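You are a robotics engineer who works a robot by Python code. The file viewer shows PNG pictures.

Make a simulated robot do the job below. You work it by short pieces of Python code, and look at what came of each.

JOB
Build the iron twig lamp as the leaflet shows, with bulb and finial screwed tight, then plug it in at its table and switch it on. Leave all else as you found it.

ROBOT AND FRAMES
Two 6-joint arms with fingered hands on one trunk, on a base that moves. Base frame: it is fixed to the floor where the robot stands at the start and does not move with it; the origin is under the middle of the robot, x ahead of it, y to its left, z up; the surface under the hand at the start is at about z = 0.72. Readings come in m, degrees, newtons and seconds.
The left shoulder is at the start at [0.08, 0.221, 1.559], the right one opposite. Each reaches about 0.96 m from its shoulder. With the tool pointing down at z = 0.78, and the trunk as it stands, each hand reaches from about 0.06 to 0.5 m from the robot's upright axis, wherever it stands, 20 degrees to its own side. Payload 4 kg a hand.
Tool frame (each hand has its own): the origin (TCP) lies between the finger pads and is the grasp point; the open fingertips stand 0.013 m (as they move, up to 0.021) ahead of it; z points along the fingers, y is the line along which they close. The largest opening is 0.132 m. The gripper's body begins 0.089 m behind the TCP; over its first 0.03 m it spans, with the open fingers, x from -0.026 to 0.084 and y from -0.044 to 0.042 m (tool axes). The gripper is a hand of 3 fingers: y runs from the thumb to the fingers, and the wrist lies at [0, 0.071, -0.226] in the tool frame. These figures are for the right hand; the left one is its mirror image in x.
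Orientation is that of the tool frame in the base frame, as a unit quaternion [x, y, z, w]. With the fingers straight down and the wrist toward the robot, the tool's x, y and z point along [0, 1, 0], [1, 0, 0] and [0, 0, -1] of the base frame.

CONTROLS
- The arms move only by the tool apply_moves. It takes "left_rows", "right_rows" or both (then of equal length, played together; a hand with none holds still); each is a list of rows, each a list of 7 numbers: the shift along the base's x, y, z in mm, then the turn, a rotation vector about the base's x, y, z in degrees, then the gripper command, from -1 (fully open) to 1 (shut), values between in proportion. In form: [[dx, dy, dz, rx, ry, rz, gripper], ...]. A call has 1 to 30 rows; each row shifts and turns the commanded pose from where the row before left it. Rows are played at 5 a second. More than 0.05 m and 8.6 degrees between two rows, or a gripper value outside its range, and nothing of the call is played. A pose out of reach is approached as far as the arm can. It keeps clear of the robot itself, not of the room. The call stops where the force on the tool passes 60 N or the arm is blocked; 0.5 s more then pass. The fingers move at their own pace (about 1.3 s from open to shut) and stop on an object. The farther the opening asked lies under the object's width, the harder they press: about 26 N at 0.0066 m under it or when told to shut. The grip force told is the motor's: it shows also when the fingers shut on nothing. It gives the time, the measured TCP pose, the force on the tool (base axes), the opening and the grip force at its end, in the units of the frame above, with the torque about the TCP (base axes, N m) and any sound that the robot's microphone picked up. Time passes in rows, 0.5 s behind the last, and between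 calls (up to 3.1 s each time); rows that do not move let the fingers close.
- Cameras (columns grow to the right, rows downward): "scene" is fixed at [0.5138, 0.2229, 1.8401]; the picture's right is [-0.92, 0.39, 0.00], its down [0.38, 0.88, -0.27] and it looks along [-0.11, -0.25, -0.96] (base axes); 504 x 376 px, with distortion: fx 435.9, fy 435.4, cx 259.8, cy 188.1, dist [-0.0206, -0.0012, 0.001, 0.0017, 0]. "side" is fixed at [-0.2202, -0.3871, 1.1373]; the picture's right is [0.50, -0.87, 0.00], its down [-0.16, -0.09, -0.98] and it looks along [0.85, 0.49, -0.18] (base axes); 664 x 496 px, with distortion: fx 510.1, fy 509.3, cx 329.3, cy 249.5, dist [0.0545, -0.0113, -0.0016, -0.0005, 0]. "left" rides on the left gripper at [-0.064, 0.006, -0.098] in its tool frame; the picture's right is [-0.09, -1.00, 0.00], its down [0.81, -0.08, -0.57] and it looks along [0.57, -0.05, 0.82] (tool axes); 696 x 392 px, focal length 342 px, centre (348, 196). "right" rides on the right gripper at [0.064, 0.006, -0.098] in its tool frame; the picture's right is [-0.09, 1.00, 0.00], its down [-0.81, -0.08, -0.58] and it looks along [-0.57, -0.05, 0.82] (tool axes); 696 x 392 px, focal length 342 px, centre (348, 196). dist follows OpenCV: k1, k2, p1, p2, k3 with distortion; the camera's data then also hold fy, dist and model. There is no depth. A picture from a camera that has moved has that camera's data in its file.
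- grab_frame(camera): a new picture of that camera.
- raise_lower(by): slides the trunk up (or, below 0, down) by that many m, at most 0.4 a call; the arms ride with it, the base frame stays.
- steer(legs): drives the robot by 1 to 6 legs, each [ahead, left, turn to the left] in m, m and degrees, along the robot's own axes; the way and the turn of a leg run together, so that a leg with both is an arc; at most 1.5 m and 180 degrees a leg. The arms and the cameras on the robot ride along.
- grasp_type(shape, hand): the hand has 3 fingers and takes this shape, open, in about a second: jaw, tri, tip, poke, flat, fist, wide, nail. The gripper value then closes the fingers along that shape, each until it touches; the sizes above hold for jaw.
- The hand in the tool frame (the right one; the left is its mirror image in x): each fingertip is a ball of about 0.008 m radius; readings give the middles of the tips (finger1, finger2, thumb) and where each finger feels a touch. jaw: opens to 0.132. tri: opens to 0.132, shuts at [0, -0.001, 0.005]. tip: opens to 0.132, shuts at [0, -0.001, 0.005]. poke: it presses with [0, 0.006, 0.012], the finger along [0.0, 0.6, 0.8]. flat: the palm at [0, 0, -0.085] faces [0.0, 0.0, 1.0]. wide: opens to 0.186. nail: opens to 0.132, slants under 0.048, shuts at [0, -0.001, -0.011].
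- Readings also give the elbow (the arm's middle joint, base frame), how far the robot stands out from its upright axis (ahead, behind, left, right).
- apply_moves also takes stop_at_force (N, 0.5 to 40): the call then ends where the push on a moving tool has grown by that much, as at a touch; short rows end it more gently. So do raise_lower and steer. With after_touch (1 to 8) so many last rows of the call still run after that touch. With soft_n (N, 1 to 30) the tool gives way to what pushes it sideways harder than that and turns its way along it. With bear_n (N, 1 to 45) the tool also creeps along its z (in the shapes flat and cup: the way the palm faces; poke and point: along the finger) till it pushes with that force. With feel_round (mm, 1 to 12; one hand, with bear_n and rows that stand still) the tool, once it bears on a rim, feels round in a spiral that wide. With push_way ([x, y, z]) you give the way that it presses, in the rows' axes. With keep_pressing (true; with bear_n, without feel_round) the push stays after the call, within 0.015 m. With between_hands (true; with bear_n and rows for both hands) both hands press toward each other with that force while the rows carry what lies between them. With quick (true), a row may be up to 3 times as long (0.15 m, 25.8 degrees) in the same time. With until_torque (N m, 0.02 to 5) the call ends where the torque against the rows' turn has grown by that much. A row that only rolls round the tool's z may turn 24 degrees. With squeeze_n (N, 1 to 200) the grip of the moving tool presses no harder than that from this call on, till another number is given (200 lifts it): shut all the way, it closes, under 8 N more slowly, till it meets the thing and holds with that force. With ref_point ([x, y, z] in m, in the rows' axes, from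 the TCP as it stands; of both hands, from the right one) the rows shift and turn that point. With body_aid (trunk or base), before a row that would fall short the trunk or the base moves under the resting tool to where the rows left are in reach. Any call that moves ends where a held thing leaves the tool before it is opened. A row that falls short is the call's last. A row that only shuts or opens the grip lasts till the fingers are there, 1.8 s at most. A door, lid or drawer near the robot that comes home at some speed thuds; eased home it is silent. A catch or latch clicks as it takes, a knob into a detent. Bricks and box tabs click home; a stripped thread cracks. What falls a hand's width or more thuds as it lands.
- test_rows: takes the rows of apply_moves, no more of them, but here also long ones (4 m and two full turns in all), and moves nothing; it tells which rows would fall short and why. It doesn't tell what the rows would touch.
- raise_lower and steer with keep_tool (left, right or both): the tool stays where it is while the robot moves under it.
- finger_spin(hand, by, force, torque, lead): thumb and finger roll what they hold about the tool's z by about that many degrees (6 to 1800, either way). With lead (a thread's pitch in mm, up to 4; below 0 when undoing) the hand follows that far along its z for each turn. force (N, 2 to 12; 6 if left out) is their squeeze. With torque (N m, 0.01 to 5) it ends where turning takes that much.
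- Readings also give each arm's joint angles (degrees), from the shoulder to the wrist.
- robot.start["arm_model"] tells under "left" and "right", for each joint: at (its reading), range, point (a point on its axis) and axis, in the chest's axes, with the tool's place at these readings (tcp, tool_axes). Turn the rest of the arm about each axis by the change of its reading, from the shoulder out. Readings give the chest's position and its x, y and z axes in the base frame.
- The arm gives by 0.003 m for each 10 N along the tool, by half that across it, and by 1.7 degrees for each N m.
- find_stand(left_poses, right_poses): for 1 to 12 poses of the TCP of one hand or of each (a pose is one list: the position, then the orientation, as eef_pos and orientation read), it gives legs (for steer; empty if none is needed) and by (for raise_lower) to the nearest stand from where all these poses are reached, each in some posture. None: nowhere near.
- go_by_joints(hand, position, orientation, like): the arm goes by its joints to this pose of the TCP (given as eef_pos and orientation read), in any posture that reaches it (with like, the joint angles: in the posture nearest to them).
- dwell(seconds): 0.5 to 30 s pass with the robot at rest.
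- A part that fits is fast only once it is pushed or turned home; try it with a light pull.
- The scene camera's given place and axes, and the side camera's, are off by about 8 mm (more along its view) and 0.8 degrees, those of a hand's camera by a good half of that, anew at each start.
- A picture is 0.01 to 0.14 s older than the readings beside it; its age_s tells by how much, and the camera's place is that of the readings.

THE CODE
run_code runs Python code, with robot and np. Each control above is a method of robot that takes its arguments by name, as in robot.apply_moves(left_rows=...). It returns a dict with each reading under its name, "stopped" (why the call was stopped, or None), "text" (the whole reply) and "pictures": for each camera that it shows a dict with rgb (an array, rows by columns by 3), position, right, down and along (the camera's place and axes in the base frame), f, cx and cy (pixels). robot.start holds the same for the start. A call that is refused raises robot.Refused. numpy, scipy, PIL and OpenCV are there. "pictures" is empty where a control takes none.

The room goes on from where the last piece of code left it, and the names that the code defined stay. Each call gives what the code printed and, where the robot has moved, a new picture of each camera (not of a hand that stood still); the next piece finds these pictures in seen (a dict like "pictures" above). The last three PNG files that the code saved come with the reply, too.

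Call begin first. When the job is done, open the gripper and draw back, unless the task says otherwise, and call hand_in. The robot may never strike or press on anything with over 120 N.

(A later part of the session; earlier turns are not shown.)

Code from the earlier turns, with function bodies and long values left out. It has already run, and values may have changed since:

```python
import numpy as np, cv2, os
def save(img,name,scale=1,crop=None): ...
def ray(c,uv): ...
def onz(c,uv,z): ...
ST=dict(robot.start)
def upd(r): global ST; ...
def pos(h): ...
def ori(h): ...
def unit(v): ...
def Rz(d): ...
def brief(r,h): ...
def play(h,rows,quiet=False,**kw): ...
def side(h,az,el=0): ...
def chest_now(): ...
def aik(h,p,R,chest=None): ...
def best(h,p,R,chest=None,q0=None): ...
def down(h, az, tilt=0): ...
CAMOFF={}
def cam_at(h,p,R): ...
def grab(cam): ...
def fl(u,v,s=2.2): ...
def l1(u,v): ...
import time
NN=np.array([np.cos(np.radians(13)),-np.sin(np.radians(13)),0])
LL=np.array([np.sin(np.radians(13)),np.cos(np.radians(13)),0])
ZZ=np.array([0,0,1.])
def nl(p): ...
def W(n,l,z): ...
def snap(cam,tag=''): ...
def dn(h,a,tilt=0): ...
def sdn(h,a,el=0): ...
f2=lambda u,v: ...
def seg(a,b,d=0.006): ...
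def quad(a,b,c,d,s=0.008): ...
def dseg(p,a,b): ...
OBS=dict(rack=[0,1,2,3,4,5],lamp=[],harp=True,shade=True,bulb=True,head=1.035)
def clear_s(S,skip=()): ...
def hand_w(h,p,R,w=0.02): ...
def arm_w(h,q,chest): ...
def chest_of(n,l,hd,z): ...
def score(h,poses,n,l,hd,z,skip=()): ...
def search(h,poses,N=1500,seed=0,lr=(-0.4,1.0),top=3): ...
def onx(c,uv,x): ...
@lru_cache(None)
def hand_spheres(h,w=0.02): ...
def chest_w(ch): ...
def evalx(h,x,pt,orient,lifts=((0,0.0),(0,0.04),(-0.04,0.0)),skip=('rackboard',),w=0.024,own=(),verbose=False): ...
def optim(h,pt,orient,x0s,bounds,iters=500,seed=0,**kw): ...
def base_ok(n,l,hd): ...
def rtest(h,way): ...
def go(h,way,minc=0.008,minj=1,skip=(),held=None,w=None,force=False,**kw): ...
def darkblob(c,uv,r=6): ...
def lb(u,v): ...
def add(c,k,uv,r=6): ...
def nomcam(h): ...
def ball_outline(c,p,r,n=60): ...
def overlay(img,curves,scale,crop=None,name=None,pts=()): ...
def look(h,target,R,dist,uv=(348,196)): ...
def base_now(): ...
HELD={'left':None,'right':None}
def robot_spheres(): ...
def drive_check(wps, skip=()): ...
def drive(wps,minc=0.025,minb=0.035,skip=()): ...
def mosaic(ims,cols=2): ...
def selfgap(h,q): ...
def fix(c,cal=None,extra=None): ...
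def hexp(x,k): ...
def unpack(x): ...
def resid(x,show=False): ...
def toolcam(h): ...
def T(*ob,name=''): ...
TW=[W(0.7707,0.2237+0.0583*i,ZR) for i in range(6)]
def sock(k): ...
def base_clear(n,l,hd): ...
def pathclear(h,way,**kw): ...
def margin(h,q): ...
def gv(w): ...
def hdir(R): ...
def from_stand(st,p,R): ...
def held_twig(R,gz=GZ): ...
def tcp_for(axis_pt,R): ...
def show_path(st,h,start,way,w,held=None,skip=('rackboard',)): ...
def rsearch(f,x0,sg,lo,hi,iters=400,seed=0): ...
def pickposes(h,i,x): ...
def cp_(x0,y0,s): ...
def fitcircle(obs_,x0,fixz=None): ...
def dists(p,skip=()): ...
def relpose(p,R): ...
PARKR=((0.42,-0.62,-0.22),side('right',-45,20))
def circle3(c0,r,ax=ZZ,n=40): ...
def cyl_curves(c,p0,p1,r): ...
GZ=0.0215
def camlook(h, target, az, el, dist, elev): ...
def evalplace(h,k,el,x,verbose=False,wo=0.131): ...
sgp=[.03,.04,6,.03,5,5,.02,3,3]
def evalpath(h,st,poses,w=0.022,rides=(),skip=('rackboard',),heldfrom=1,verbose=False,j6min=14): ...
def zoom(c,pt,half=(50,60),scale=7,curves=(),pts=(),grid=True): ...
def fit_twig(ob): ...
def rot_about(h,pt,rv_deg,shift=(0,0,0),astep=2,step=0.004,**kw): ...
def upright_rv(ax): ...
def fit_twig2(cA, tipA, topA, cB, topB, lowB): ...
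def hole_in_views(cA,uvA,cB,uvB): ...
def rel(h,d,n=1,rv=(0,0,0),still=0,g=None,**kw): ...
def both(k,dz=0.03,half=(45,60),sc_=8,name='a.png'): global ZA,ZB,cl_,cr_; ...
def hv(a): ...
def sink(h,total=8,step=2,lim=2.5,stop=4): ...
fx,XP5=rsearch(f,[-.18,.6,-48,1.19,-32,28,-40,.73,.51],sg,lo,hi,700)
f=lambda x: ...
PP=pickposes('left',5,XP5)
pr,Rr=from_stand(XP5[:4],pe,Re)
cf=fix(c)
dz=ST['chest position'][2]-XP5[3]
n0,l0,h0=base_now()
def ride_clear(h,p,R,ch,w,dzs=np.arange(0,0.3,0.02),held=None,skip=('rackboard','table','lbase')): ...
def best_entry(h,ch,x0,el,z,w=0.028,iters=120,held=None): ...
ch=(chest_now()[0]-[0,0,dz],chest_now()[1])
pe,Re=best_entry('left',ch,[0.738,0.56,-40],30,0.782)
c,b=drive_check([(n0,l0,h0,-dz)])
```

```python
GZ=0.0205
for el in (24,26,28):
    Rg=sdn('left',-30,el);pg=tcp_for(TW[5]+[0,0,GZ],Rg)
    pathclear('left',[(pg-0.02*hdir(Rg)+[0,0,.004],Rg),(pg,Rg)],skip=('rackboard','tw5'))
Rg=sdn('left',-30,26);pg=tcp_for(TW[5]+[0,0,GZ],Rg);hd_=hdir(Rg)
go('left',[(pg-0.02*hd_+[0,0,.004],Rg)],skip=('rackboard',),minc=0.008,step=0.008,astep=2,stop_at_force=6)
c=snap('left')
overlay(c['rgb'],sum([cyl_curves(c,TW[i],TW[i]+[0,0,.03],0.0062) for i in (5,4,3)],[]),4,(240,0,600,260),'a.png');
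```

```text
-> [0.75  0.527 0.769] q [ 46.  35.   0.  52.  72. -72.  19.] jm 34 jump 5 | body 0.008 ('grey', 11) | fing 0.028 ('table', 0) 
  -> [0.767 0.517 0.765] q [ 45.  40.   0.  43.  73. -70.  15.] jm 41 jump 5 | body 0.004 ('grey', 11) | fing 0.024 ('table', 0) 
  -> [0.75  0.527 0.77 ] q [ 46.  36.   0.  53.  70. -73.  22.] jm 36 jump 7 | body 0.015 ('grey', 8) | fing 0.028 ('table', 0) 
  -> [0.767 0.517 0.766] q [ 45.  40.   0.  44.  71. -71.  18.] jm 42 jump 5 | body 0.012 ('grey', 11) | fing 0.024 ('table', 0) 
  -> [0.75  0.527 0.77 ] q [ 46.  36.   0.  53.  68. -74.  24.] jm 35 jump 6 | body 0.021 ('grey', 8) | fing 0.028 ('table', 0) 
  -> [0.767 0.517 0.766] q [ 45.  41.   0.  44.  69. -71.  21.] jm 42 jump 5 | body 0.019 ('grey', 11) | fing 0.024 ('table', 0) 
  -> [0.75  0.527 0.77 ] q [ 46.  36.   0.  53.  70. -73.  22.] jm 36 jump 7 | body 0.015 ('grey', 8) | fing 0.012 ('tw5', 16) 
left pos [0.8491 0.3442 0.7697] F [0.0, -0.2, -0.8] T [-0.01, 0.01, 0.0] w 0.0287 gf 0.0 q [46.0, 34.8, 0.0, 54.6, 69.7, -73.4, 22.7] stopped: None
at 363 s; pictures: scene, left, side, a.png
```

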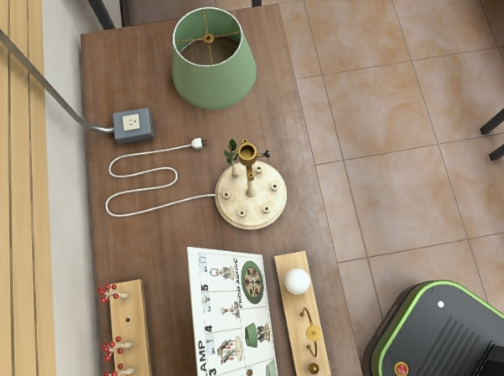

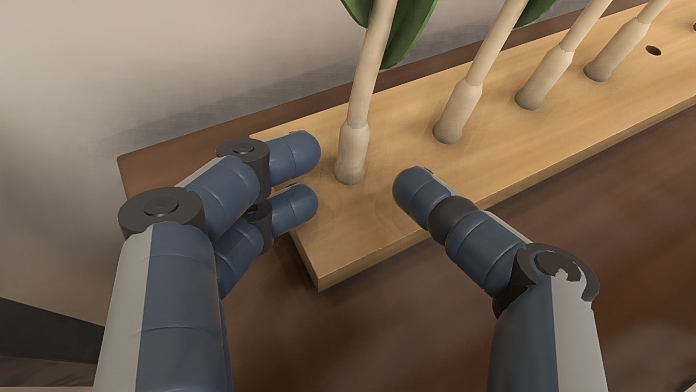

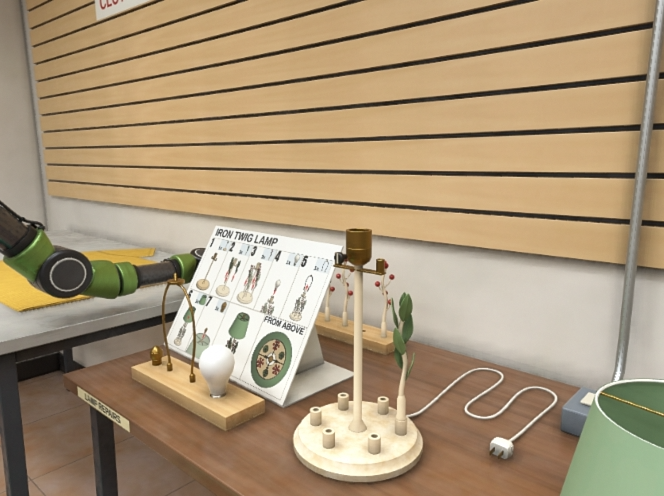

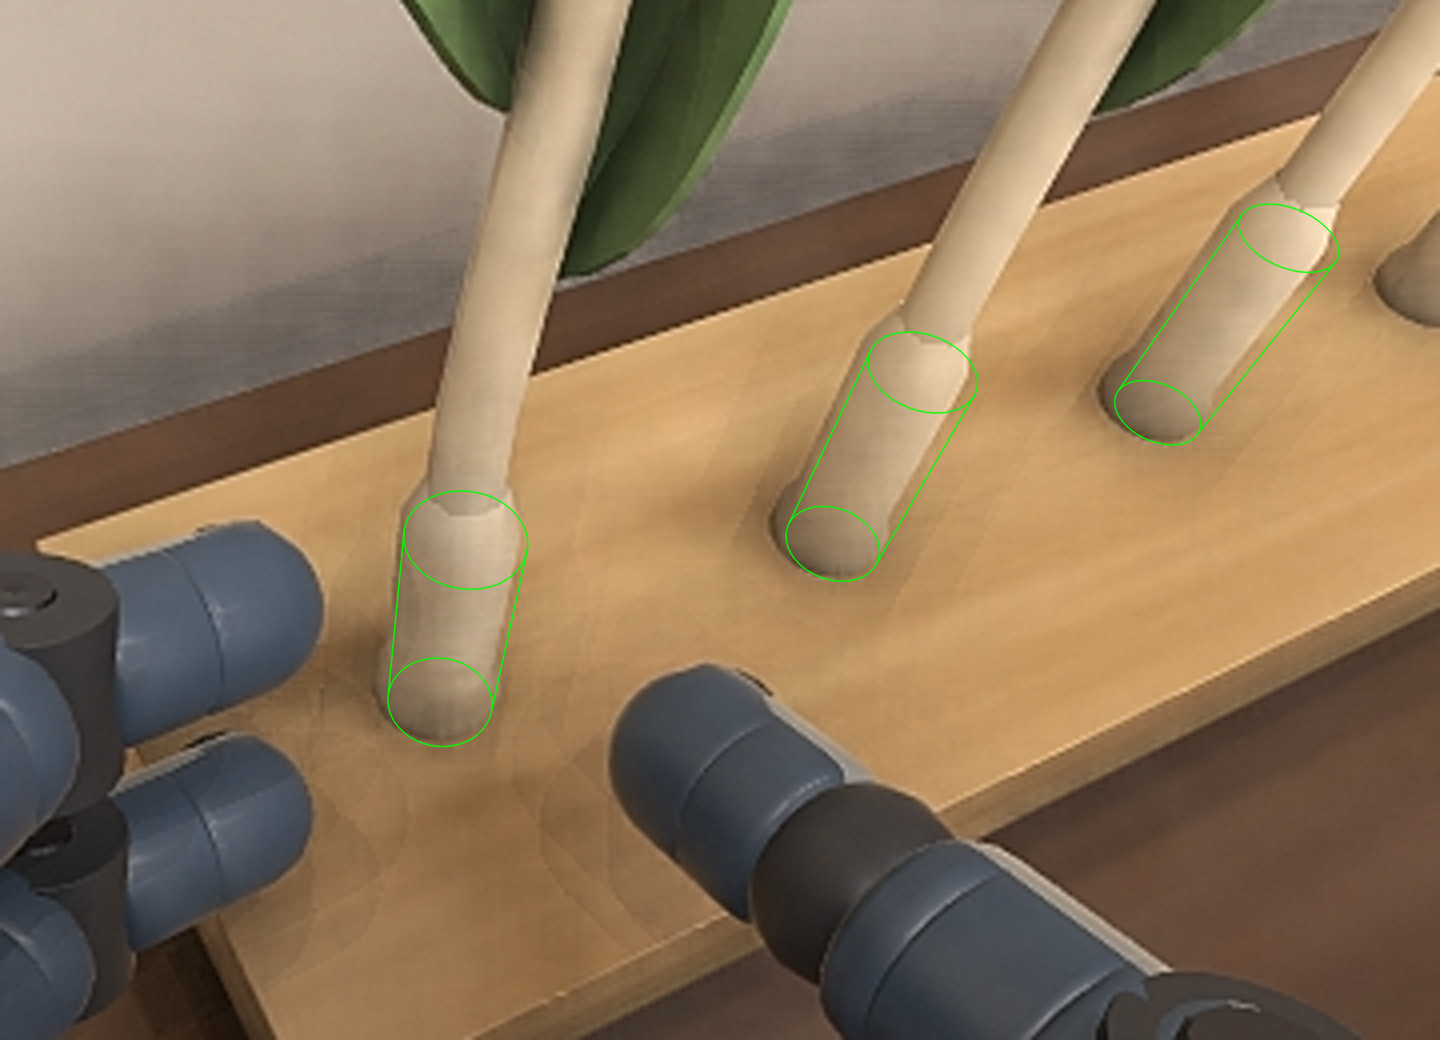

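```python
d=pg+0.0008*hd_+[0,0,0.0007]+0.0004*unit(Rg[:,1]*[1,1,0])-(pg-0.02*hd_+[0,0,.004])
r=rel('left',d*1000,4,stop_at_force=4);print(nl(pos('left')-pg)*1000)
ims=[snap('left')]
r=play('left',[[0,0,0,0,0,0,1]]*3,squeeze_n=7);print(r.get('left_touch'),r['left_fingertips'])
ims.append(snap('left'))
if r.get('left_touch') and all(t is not None for t in r['left_touch']):
    r=rel('left',(0,0,27),6,still=1);print(r.get('left_touch'))
    ims.append(snap('left'))
save(np.hstack([overlay(c['rgb'],[],3,(270,0,450,300)) for c in ims]),'a.png')
```

```text
left pos [0.8657 0.3314 0.7665] F [0.8, 0.2, 0.4] T [0.02, 0.03, -0.01] w 0.0287 gf 0.1 q [45.1, 39.4, 0.0, 46.0, 70.9, -71.2, 19.0] stopped: None
[1.9218 0.3342 0.9397]
left pos [0.8656 0.3316 0.7665] F [0.7, 0.9, 0.7] T [0.02, -0.03, -0.01] w 0.0078 gf 7.2 q [45.1, 39.4, 0.0, 46.0, 70.8, -71.2, 19.0] stopped: None
[[-0.0088, 0.0051, 0.0036], [0.0104, 0.0051, 0.0066], [-0.0009, -0.007, 0.004]] [[-0.0118, 0.0097, 0.005], [0.0124, 0.0113, 0.0048], [-0.0001, -0.0142, 0.004]]
left pos [0.8648 0.3301 0.7942] F [0.9, 0.6, -0.1] T [0.0, 0.0, -0.05] w 0.0077 gf 6.3 q [45.0, 38.5, 0.0, 52.1, 69.2, -72.9, 24.2] stopped: None
[[-0.0088, 0.0054, 0.003], [0.0109, 0.0055, 0.0076], [0.0002, -0.0071, 0.0038]]
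at 368 s; pictures: scene, left, side, a.png
```

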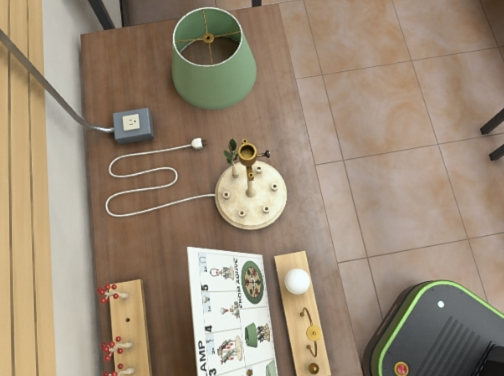

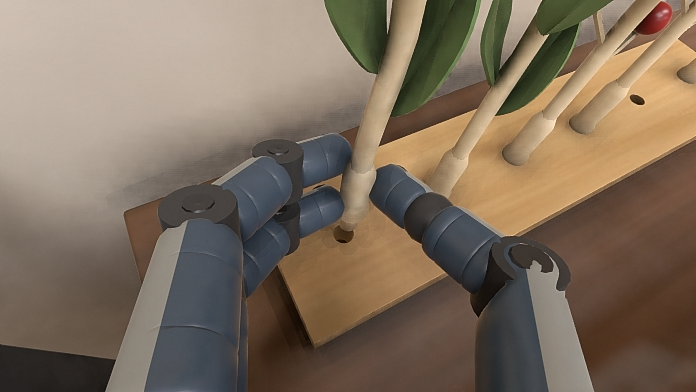

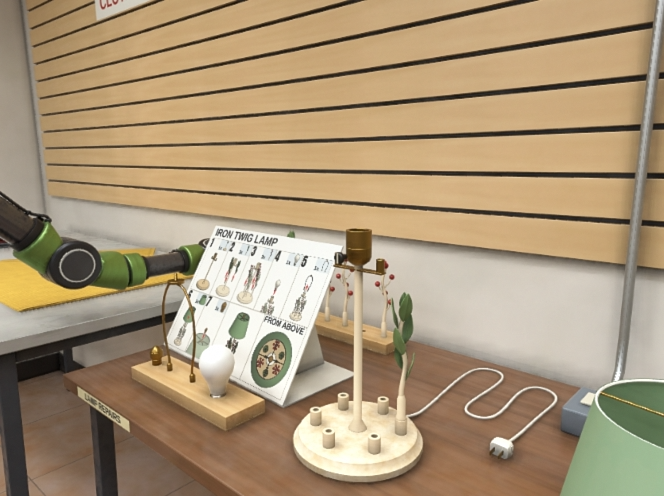

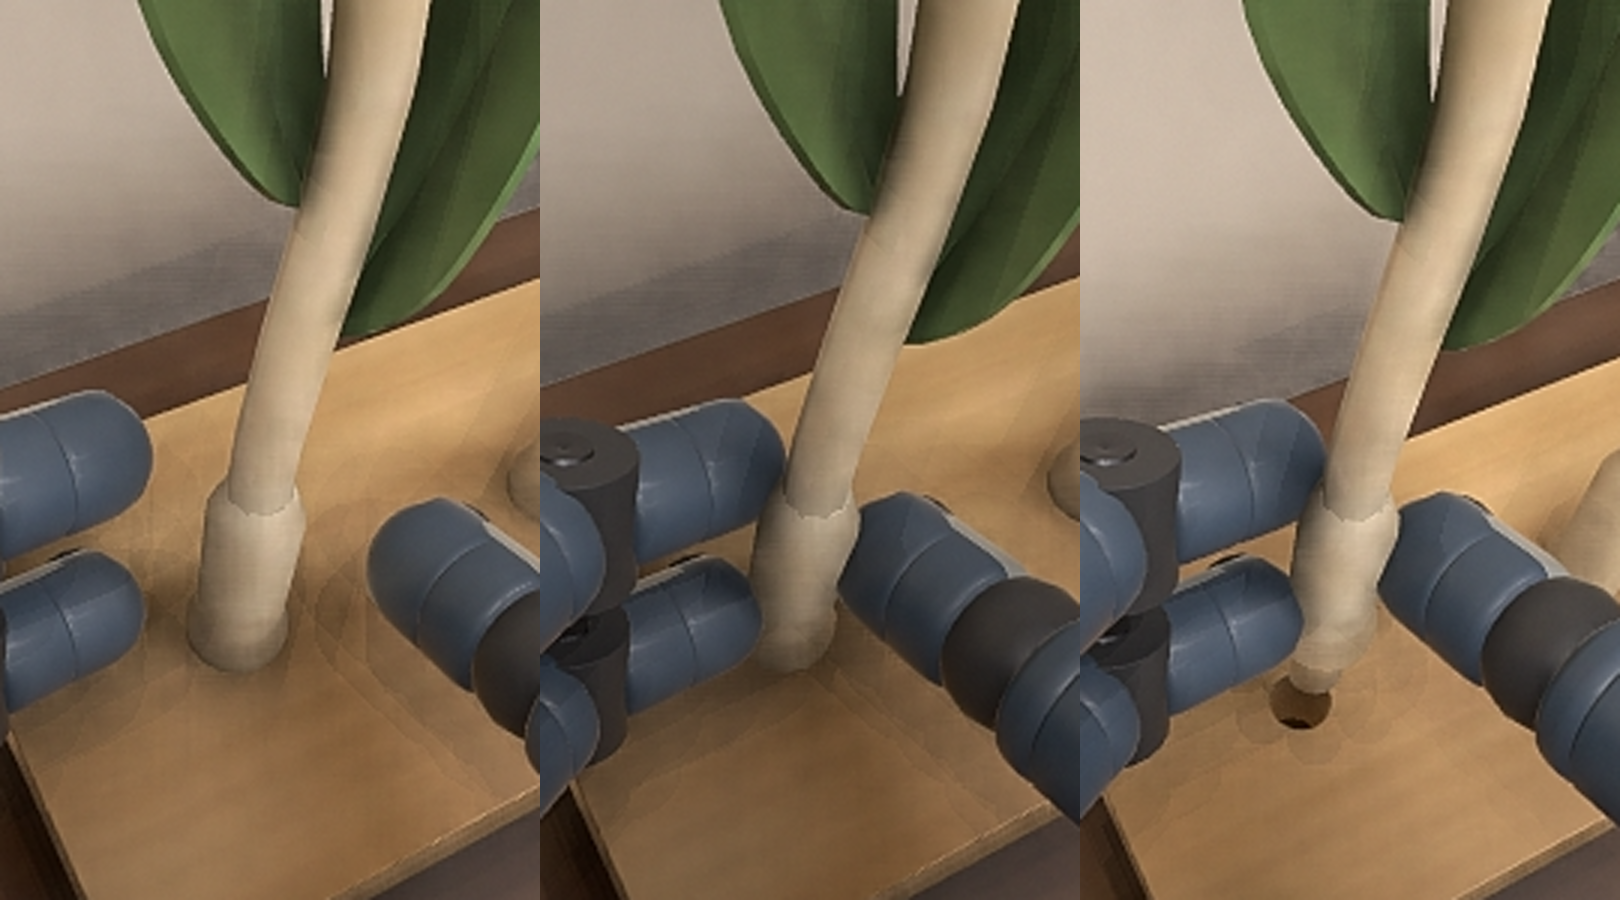

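```python
OBS['rack']=[0,2,3,4];HELD['left']=held_twig(Rg)
n0,l0,h0=base_now()
c,b=drive_check([(n0,l0,h0,0.34)],skip=('rackboard',))
if c>0.008:
    r=upd(robot.raise_lower(by=0.34));brief(r,'left')
ims=[ims[-1],snap('left')]
save(np.hstack([overlay(c['rgb'],[],3,(270,0,450,300)) for c in ims]),'a.png')
t=time.time()
f=lambda x: evalplace('left',1,28,x)
best_=[]
for x0 in ([-.2,0.1,-10,1.35,-40,35,.28,20,0],[-.2,0.15,-25,1.35,-30,25,.28,20,0]):
    fx,x=rsearch(f,x0,sgp,[-.27,-.3,-50,1.2,-80,0,.18,15,-5],[.1,.4,40,1.55,0,80,.35,40,25],450);best_.append((fx,x))
    print(fx,np.round(x,3).tolist());evalplace('left',1,28,x,True)
print(time.time()-t)
```

```text
drive [ -0.1922   0.6026 -46.5      0.34  ] base 0.045 [('0.008', 'tw4', 36), ('0.199', 'rear', 61), ('0.293', 'grey', 3)]
left pos [0.8645 0.3305 1.1336] F [-0.4, 0.7, -0.6] T [0.0, -0.01, 0.0] w 0.0077 gf 7.2 q [45.1, 38.4, 0.0, 52.3, 69.2, -73.0, 24.3] stopped: None
0.040325014889373255 [-0.262, -0.03, -9.952, 1.265, -29.017, 41.004, 0.313, 17.926, 3.249]
    [0.449 0.072 0.79 ] 0 q [ 17.  12.   0.  82.  68. -82.  27.] fing 0.010 stem body 0.030 ('bulb', 11) held 0.038 ('stem', 9)
    [0.449 0.072 0.82 ] 0 q [ 17.  12.   0.  87.  67. -84.  31.] fing 0.010 stem body 0.055 ('head', 3) held 0.018 ('head', 18)
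    [0.397 0.101 0.82 ] 0 q [ 22.   5.   0.  96.  68. -89.  31.] fing 0.057 stem body 0.057 ('harp', 11) held 0.028 ('head', 18)
   observer [ 0.295 -0.059  0.795] [-10.   4.   0.  78.  89. -81.  -6.] (0.0497437003747061, 'table', 54) vis 0.021
0.04043506594607803 [-0.212, -0.005, -14.986, 1.332, -28.938, 40.593, 0.31, 17.786, 4.749]
    [0.449 0.072 0.79 ] 0 q [ 21.   3.   0.  83.  69. -78.  19.] fing 0.010 stem body 0.030 ('bulb', 11) held 0.038 ('stem', 9)
    [0.449 0.072 0.82 ] 0 q [ 21.   2.   0.  89.  68. -80.  24.] fing 0.010 stem body 0.055 ('head', 3) held 0.018 ('head', 18)
    [0.397 0.101 0.82 ] 0 q [ 27.  -5.   0.  97.  69. -85.  22.] fing 0.057 stem body 0.057 ('harp', 11) held 0.028 ('head', 18)
   observer [ 0.295 -0.057  0.79 ] [-12.   3.   0.  67.  89. -83. -16.] (0.048652189644360425, 'table', 54) vis 0.021
40.083842039108276
at 372 s; pictures: scene, right, left, side, a.png
```

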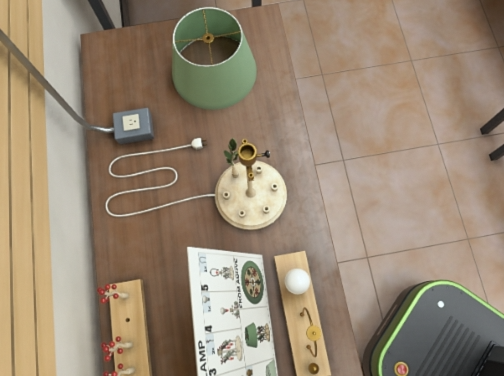

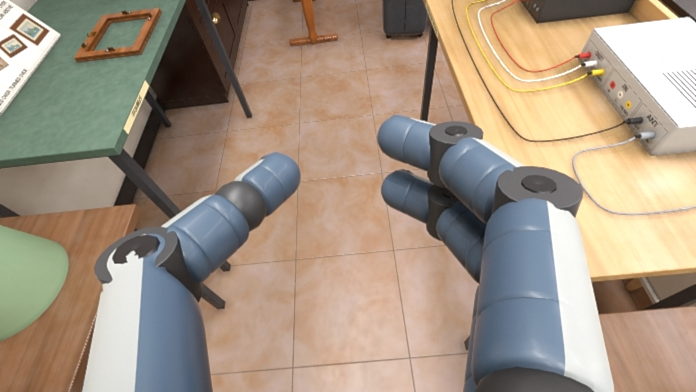

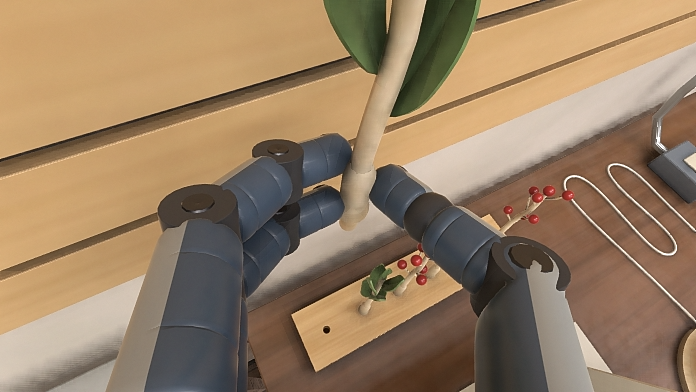

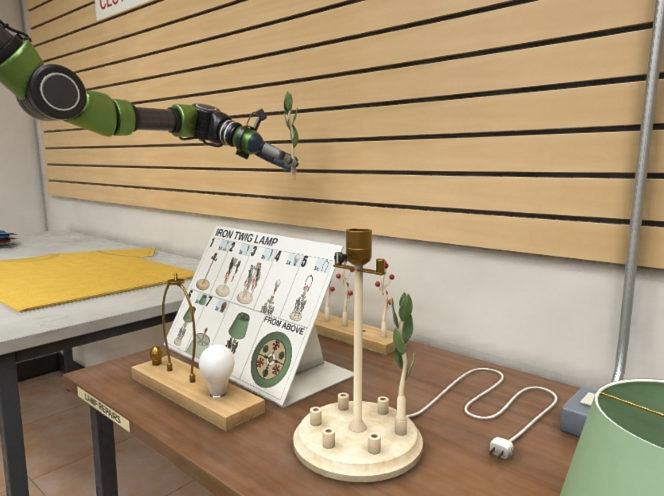

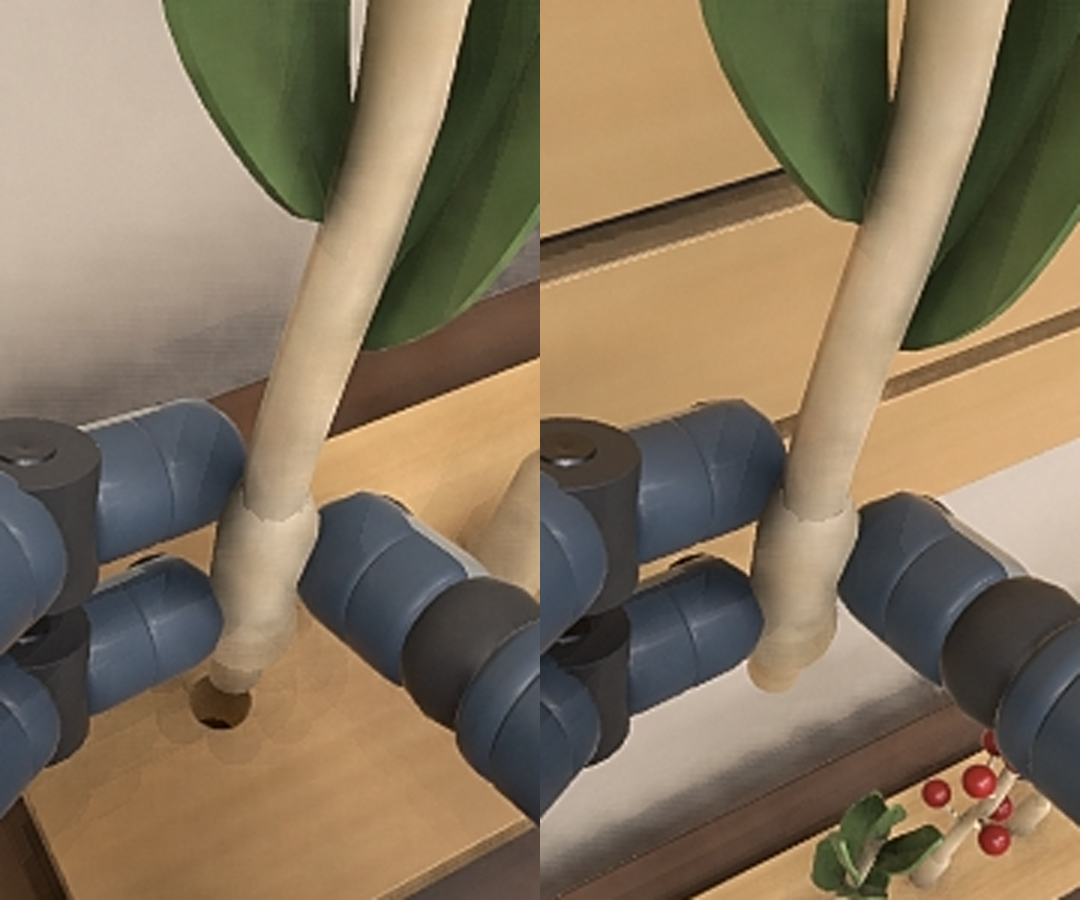

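```python
XL=best_[1][1]
n0,l0,h0=base_now()
drive([(-0.27,0.55,h0,0),(-0.27,0.55,XL[2],0),(-0.26,0.10,XL[2],0),(XL[0],XL[1],XL[2],0)])
ims=[ims[-1],snap('left')]
Rp=sdn('left',XL[4],27);dz=ST['chest position'][2]-XL[3]
pp=tcp_for(sock(1)+[0,0,GZ+0.018+0.010],Rp);pa=pp-0.05*hdir(Rp)+0.015*LL
go('left',[(W(0.42,0.16,1.13),Rp),(pa+[0,0,dz],Rp)],step=0.025,astep=3)
ims.append(snap('left'))
n0,l0,h0=base_now();drive([(n0,l0,h0,-dz)],minc=0.015)
save(np.hstack([overlay(c['rgb'],[],3,(270,0,450,300)) for c in ims]),'a.png')
```

```text
drive [ -0.27   0.55 -46.5    0.  ] base 0.068 [('0.064', 'wall', 16), ('0.233', 'rear', 73), ('0.438', 'rear', 3)]
  drive [ -0.27     0.55   -14.9862   0.    ] base 0.077 [('0.118', 'wall', 99), ('0.242', 'rear', 73), ('0.438', 'rear', 3)]
  drive [ -0.26     0.1    -14.9862   0.    ] base 0.085 [('0.104', 'leaflet', 90), ('0.383', 'rear', 73), ('0.440', 'rear', 3)]
  drive [ -0.2118  -0.0053 -14.9862   0.    ] base 0.162 [('0.108', 'leaflet', 90), ('0.400', 'rear', 73), ('0.453', 'rear', 3)]
base [ -0.21   -0.004 -15.1  ] chest z 1.5366
  -> [0.42 0.16 1.13] q [ 35.   1.   0. 107.  71. -98.  34.] jm 17 jump 3 | body 0.171 ('leaflet', 1) | fing 0.127 ('leaflet', 0) | held 0.102 ('leaflet', 0)
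  -> [0.405 0.111 1.023] q [ 29.  -5.   0.  95.  69. -86.  20.] jm 18 jump 2 | body 0.119 ('head', 1) | fing 0.030 ('head', 32) | held 0.036 ('head', 2)
left pos [0.4202 0.0178 1.0218] F [0.5, 0.5, -0.4] T [0.01, -0.01, 0.01] w 0.0078 gf 6.9 q [29.4, -4.8, 0.0, 95.0, 70.0, -86.9, 19.3] stopped: None
  drive [ -0.2101  -0.0044 -15.1     -0.2049] base 0.202 [('0.019', 'lbase', 90), ('0.404', 'table', 73), ('0.371', 'rear', 3)]
base [ -0.21   -0.004 -15.1  ] chest z 1.3323
at 390 s; pictures: scene, right, left, side, a.png
```

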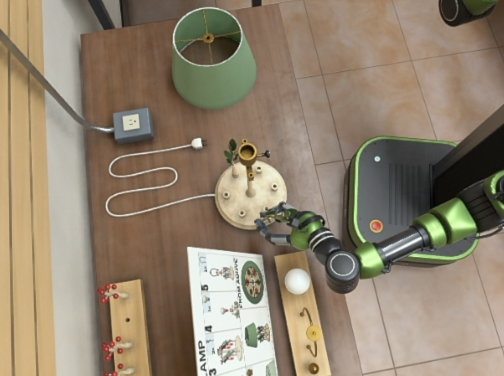

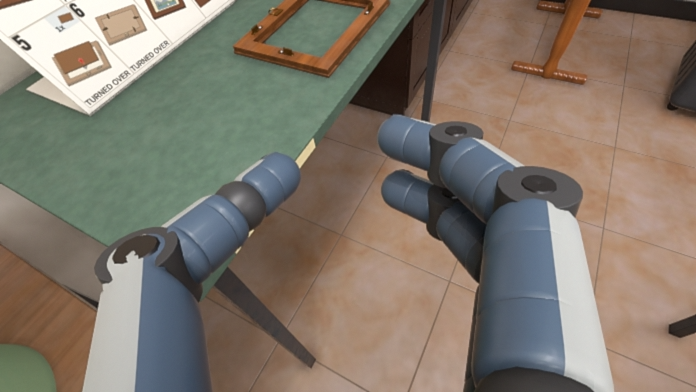

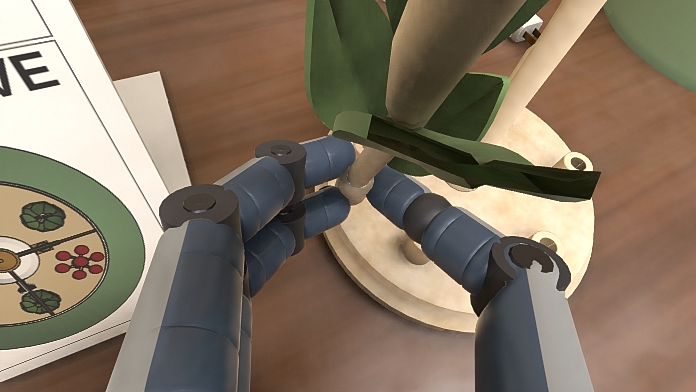

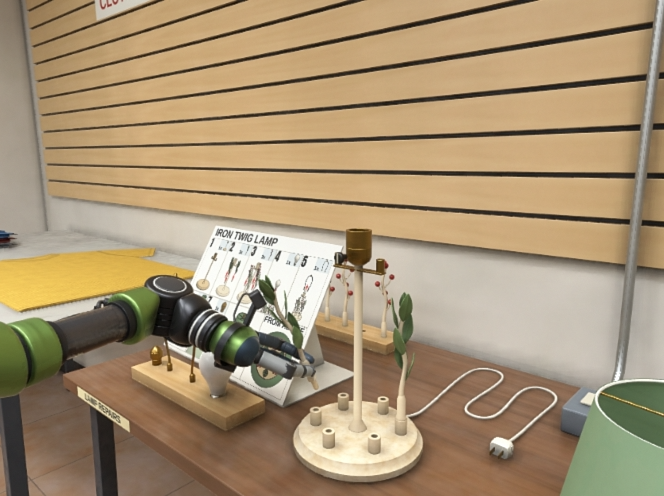

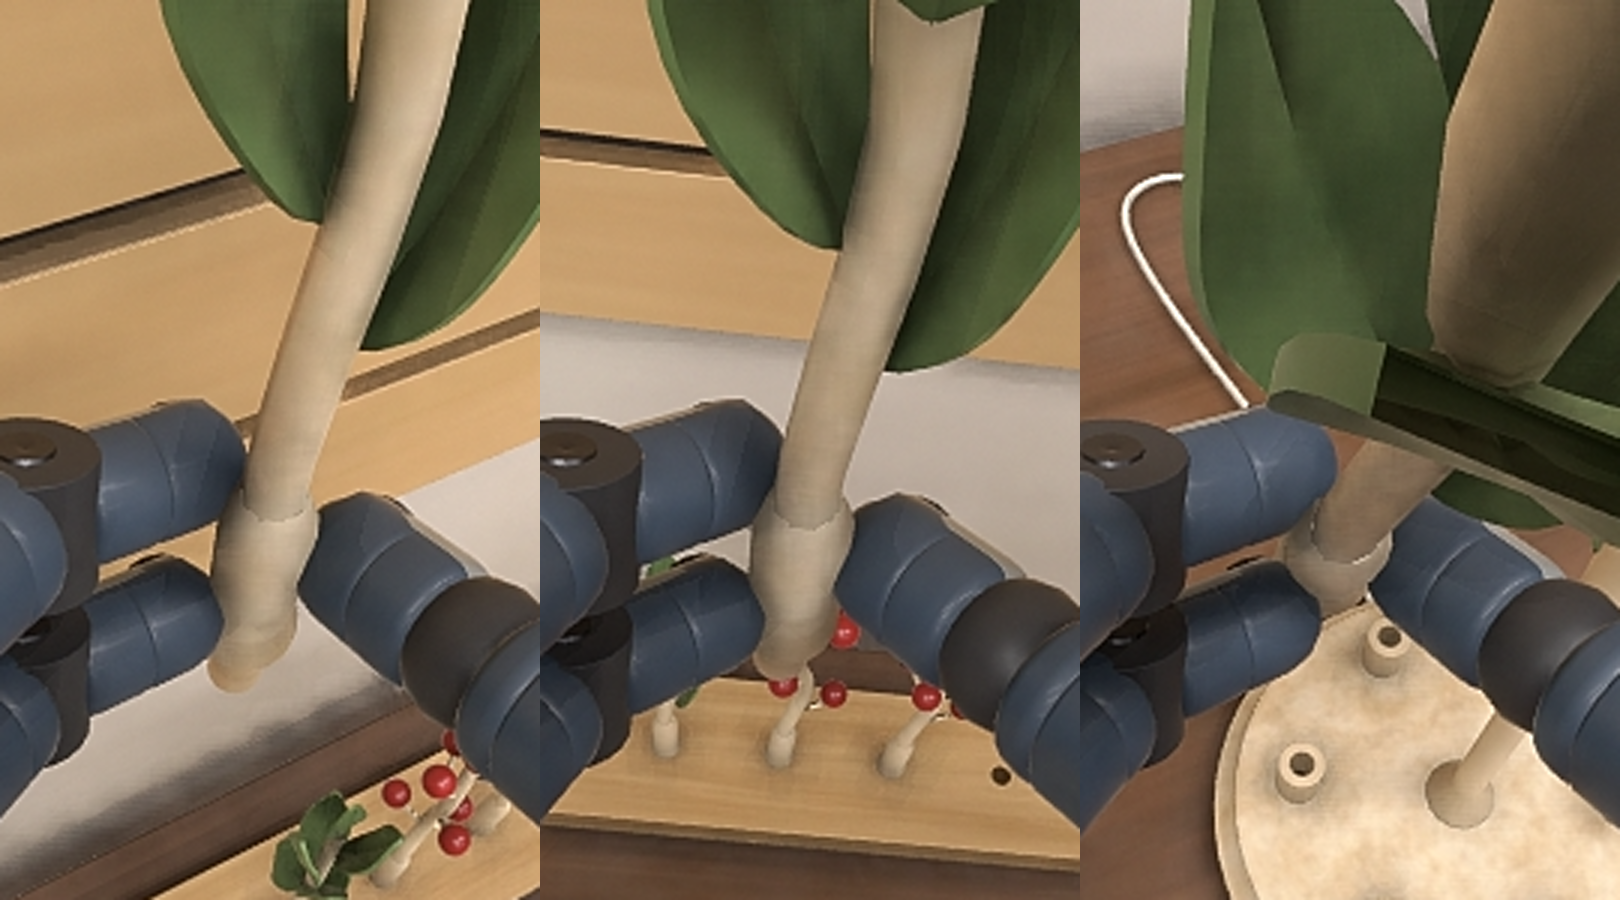

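```python
_d3=dists
def dists(p,skip=()):
    D=_d3(p,skip)
    n=p@NN;l=p@LL;z=p[:,2]
    q=np.c_[0.05-n,l+0.64,z-0.95];D['green']=np.linalg.norm(np.maximum(q,0),axis=1)+np.minimum(q.max(1),0)
    return D
print(ST.get('left_touch'))
Rp=sdn('left',-29,52);HELD['left']=held_twig(Rp)
pa=W(0.42,0.10,0.822)
go('left',[(pa,Rp)],step=0.01,astep=1.5,skip=('lbase',))
po,Ro=camlook('right',sock(1),45,5,0.29,21)
play('right',[[0,0,0,0,0,0,-1]]*2,quiet=True)
go('right',[(W(0.22,-0.35,1.05),sdn('right',0,15)),(W(0.26,-0.13,0.90),sdn('right',35,10)),(po,Ro)])
print(ST.get('left_touch'))
co=snap('right');cs=snap('side');cw=snap('left')
a,ZA=zoom(co,pa+[0,0,-0.01],(45,60),8);b,ZB=zoom(cs,pa+[0,0,-0.01],(30,40),12)
save(np.hstack([a,b]),'a.png')
```

```text
[[-0.0092, 0.0044, 0.0013], [0.0079, 0.0034, 0.0078], [-0.0014, -0.0061, 0.0037]]
  -> [0.42  0.1   0.822] q [ 21.   5.   0.  97.  53. -96.  50.] jm 19 jump 4 | body 0.042 ('head', 3) | fing 0.048 ('stem', 37) | held 0.023 ('head', 18)
left pos [0.4307 0.0031 0.8219] F [0.1, 0.3, -1.0] T [0.0, 0.01, -0.04] w 0.0077 gf 6.8 q [21.2, 4.3, 0.0, 98.4, 53.4, -96.6, 50.3] stopped: None
  -> [ 0.22 -0.35  1.05] q [ 28. -12.   0. 135.  77. -91.  43.] jm 8 jump 2 | body 0.178 ('green', 0) | fing 0.115 ('green', 18) 
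  -> [ 0.26 -0.13  0.9 ] q [ -1.  -9.   0. 103.  82. -90.  10.] jm 12 jump 2 | body 0.175 ('table', 0) | fing 0.125 ('shade', 18) 
  -> [ 0.322 -0.052  0.799] q [-12.   9.   0.  61.  87. -87. -16.] jm 19 jump 5 | body 0.048 ('table', 11) | fing 0.041 ('lbase', 18) 
right pos [ 0.3019 -0.123   0.8003] F [-0.3, 0.5, 0.3] T [0.0, 0.02, 0.02] w 0.1318 gf 0.0 q [-12.2, 8.4, 0.0, 62.6, 86.9, -87.2, -16.0] stopped: None
[[-0.0097, 0.0047, 0.0022], [0.0076, 0.0033, 0.0076], [-0.001, -0.0061, 0.004]]
crop origin 244 0 scale 8
crop origin 285 329 scale 12
at 404 s; pictures: scene, right, left, side, a.png
```

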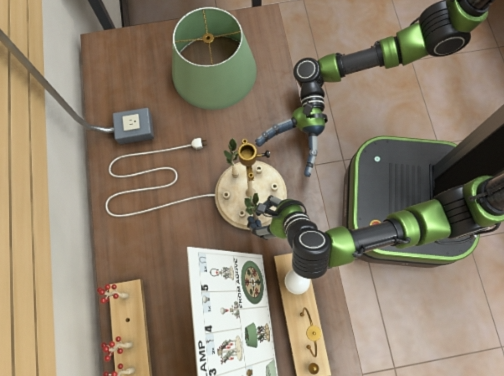

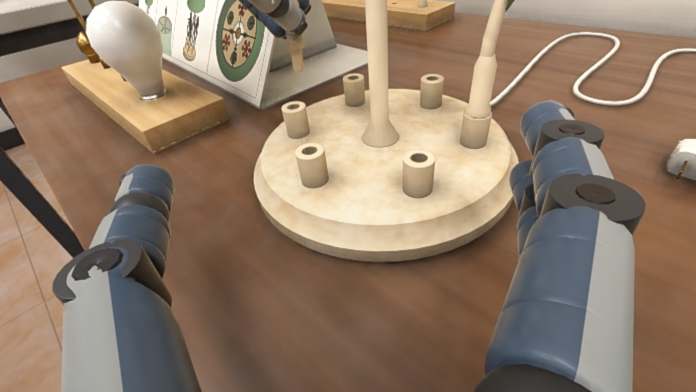

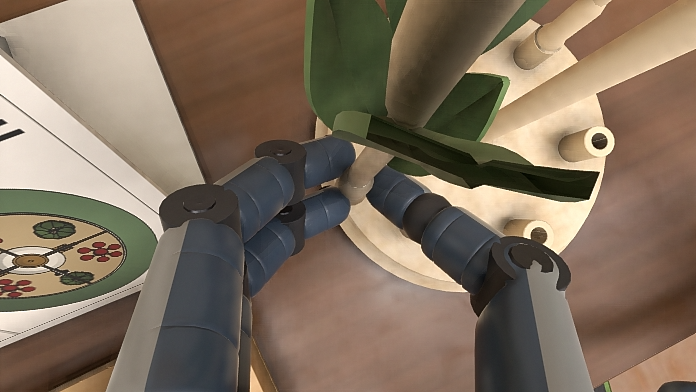

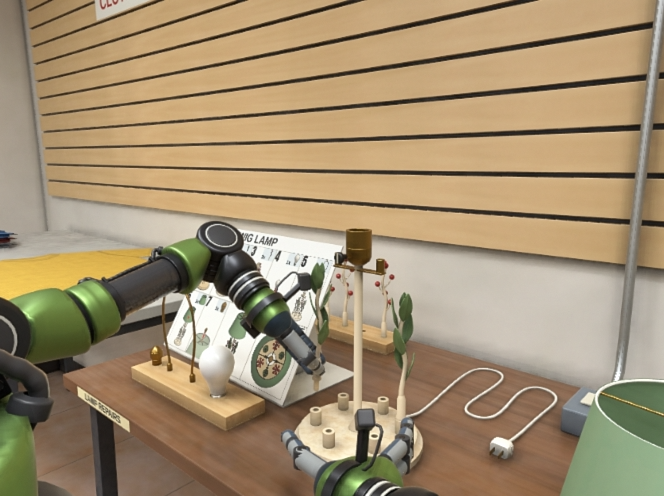

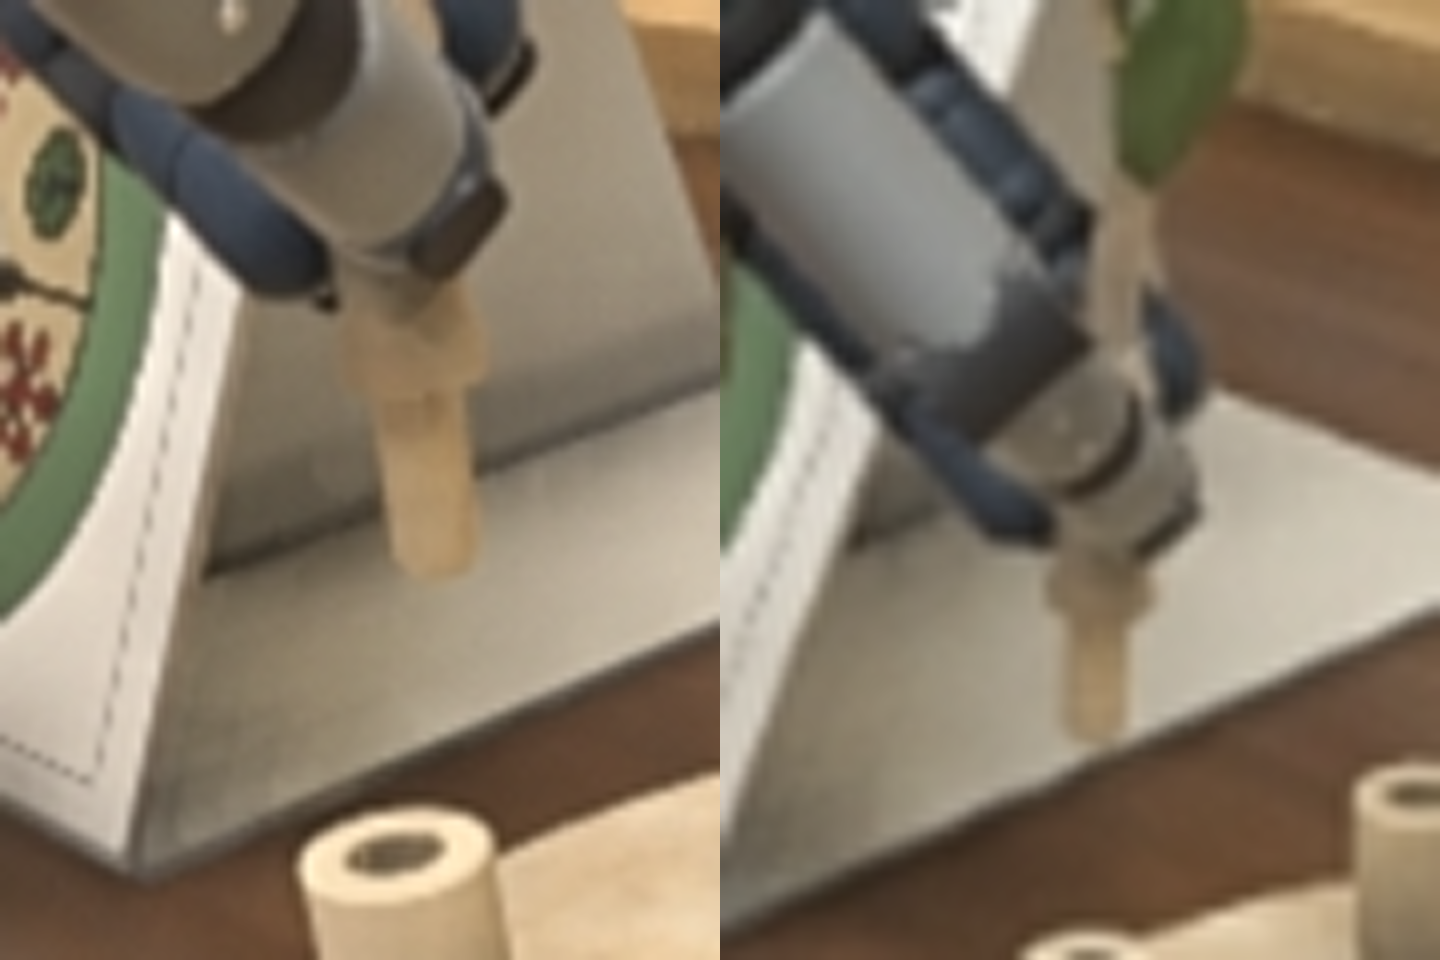

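```python
def locate_in_plane(c,uv,h):
    o,v=ray(fix(c),uv);y=ori(h)[:,1];p=pos(h)-0.002*y;return o+v*((p-o)@y)/(v@y)
tip=locate_in_plane(co,ZA(436,568),'left');print(nl(tip),nl(locate_in_plane(cs,ZB(375,735),'left')),'tool',ori('left').T@(tip-pos('left')))
d=sock(1)+[0,0,0.009]-tip;print(d)
go('left',[(pos('left')+d,ori('left'))],step=0.008,skip=('lbase',))
def obsview(ho,k,az,dist=0.27,elev=18,el=0,via=None):
    po,Ro=camlook(ho,sock(k),az,el,dist,elev)
    go(ho,(via or [])+[(po,Ro)],minc=0.015,step=0.02,astep=4)
    return snap(ho)
cA=obsview('right',1,45,0.29,19,0)
cB=obsview('right',1,-5,0.25,18,0)
a,ZA=zoom(cA,sock(1)+[0,0,0.03],(45,60),8);b,ZB=zoom(cB,sock(1)+[0,0,0.03],(45,60),8)
save(np.hstack([a,b]),'a.png')
```

```text
[0.419  0.0985 0.7772] [0.4197 0.0982 0.7784] tool [ 0.0268 -0.002   0.0358]
[ 0.0264 -0.0352 -0.0007]
  -> [0.453 0.072 0.821] q [ 17.   9.   0.  92.  53. -92.  52.] jm 20 jump 3 | body 0.032 ('head', 3) | fing 0.008 ('stem', 42) | held 0.018 ('head', 18)
left pos [ 0.4581 -0.0311  0.8209] F [0.2, -0.2, -0.6] T [0.0, -0.01, 0.05] w 0.0077 gf 6.9 q [17.1, 9.1, 0.0, 92.3, 52.6, -92.5, 51.7] stopped: None
  -> [ 0.324 -0.05   0.798] q [-12.  11.   0.  54.  91. -88. -24.] jm 27 jump 5 | body 0.027 ('table', 11) | fing 0.038 ('lbase', 18) 
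right pos [ 0.3053 -0.121   0.7965] F [-0.3, -0.4, -0.3] T [0.02, 0.01, 0.01] w 0.1318 gf 0.0 q [-12.4, 10.4, 0.0, 56.0, 90.9, -87.6, -23.8] stopped: None
  -> [0.314 0.088 0.781] q [ -60.   10.    0.   53. -159.  -29. -109.] jm -12 jump 346 | body 0.028 ('table', 11) | fing 0.015 ('lbase', 18) 
Traceback (most recent call last):
  File "code78", line 12, in <module>
    cB=obsview('right',1,-5,0.25,18,0)
  File "code78", line 9, in obsview
    go(ho,(via or [])+[(po,Ro)],minc=0.015,step=0.02,astep=4)
    ~~^^^^^^^^^^^^^^^^^^^^^^^^^^^^^^^^^^^^^^^^^^^^^^^^^^^^^^^
  File "code29", line 10, in go
    if c<minc or m<minj: raise RuntimeError('path refused: clear %.3f joints %.0f'%(c,m))
                         ^^^^^^^^^^^^^^^^^^^^^^^^^^^^^^^^^^^^^^^^^^^^^^^^^^^^^^^^^^^^^^^^
RuntimeError: path refused: clear 0.019 joints -346
at 407 s; pictures: scene, right, left, side
```

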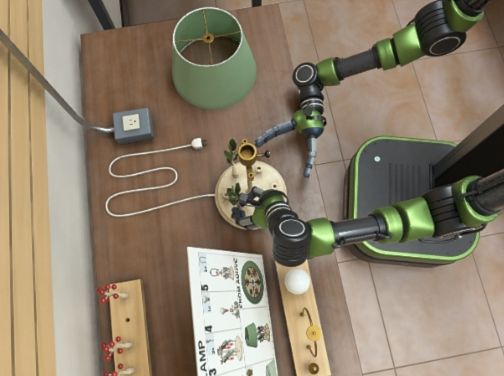

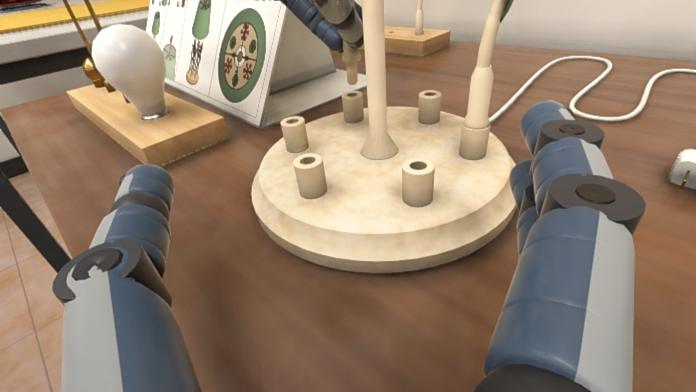

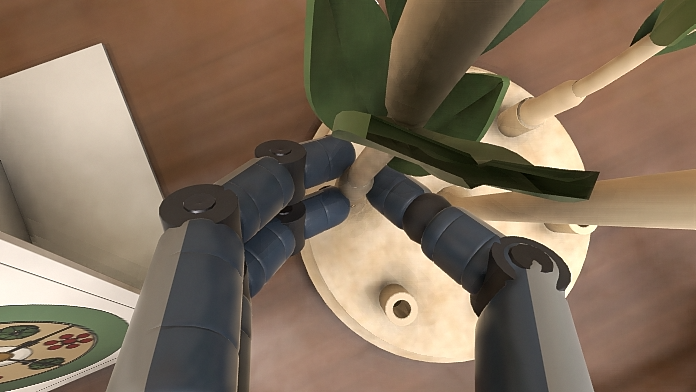

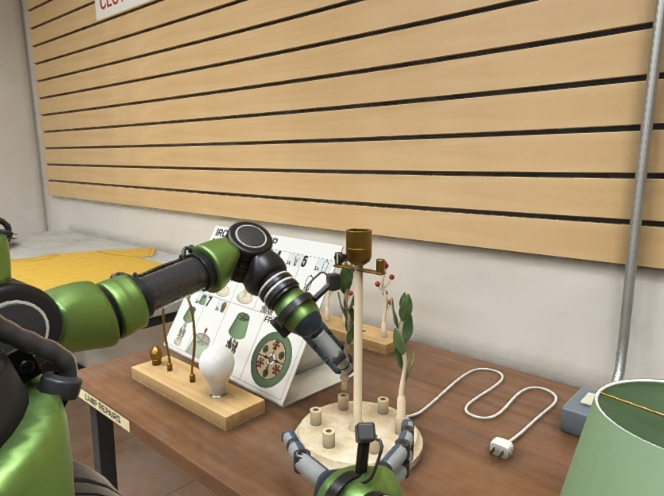

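```python
def camlook2(h,target,az,dist,elev,head,el):
    R=sdn(h,head,el);o,M=CAMOFF[h]
    d=np.cos(np.radians(elev))*hv(az)-np.sin(np.radians(elev))*ZZ
    return np.array(target)-d*dist-R@o,R
VA=(pos('right'),ori('right'))
VB=camlook2('right',sock(1),0,0.26,21,28,5)
go('right',[VB],minc=0.015,step=0.02)
cB=snap('right')
a,ZA=zoom(cA,sock(1)+[0,0,0.03],(45,60),8);b,ZB=zoom(cB,sock(1)+[0,0,0.03],(45,60),8)
save(np.hstack([a,b]),'a.png')
```

```text
-> [0.288 0.119 0.788] q [-46.   3.   0.  67. 109. -40. -24.] jm 30 jump 4 | body 0.028 ('table', 11) | fing 0.003 ('lbase', 18) 
Traceback (most recent call last):
  File "code79", line 8, in <module>
    go('right',[VB],minc=0.015,step=0.02)
    ~~^^^^^^^^^^^^^^^^^^^^^^^^^^^^^^^^^^^
  File "code29", line 10, in go
    if c<minc or m<minj: raise RuntimeError('path refused: clear %.3f joints %.0f'%(c,m))
                         ^^^^^^^^^^^^^^^^^^^^^^^^^^^^^^^^^^^^^^^^^^^^^^^^^^^^^^^^^^^^^^^^
RuntimeError: path refused: clear 0.007 joints 30
at 407 s; pictures: none, as the robot has not moved
```

```python
VB=camlook2('right',sock(1),0,0.275,22,28,5)
via=(W(0.265,-0.03,0.815),sdn('right',36,3))
go('right',[via,VB],minc=0.015,step=0.02)
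cB=snap('right')
a,ZA=zoom(cA,sock(1)+[0,0,0.03],(45,60),8);b,ZB=zoom(cB,sock(1)+[0,0,0.03],(45,60),8)
save(np.hstack([a,b]),'a.png')
```

```text
-> [ 0.265 -0.03   0.815] q [-19.  -6.   0.  80.  93. -73. -14.] jm 21 jump 6 | body 0.037 ('table', 11) | fing 0.041 ('lbase', 18) 
  -> [0.276 0.119 0.798] q [-47.   1.   0.  71. 107. -38. -21.] jm 21 jump 3 | body 0.068 ('table', 0) | fing 0.033 ('lbase', 18) 
right pos [0.2954 0.0541 0.7987] F [0.3, 0.7, -0.1] T [0.0, 0.02, 0.02] w 0.1318 gf 0.1 q [-47.6, 0.4, 0.0, 71.8, 108.0, -37.6, -22.1] stopped: None
crop origin 303 0 scale 8
crop origin 488 0 scale 8
at 411 s; pictures: scene, right, side, a.png
```

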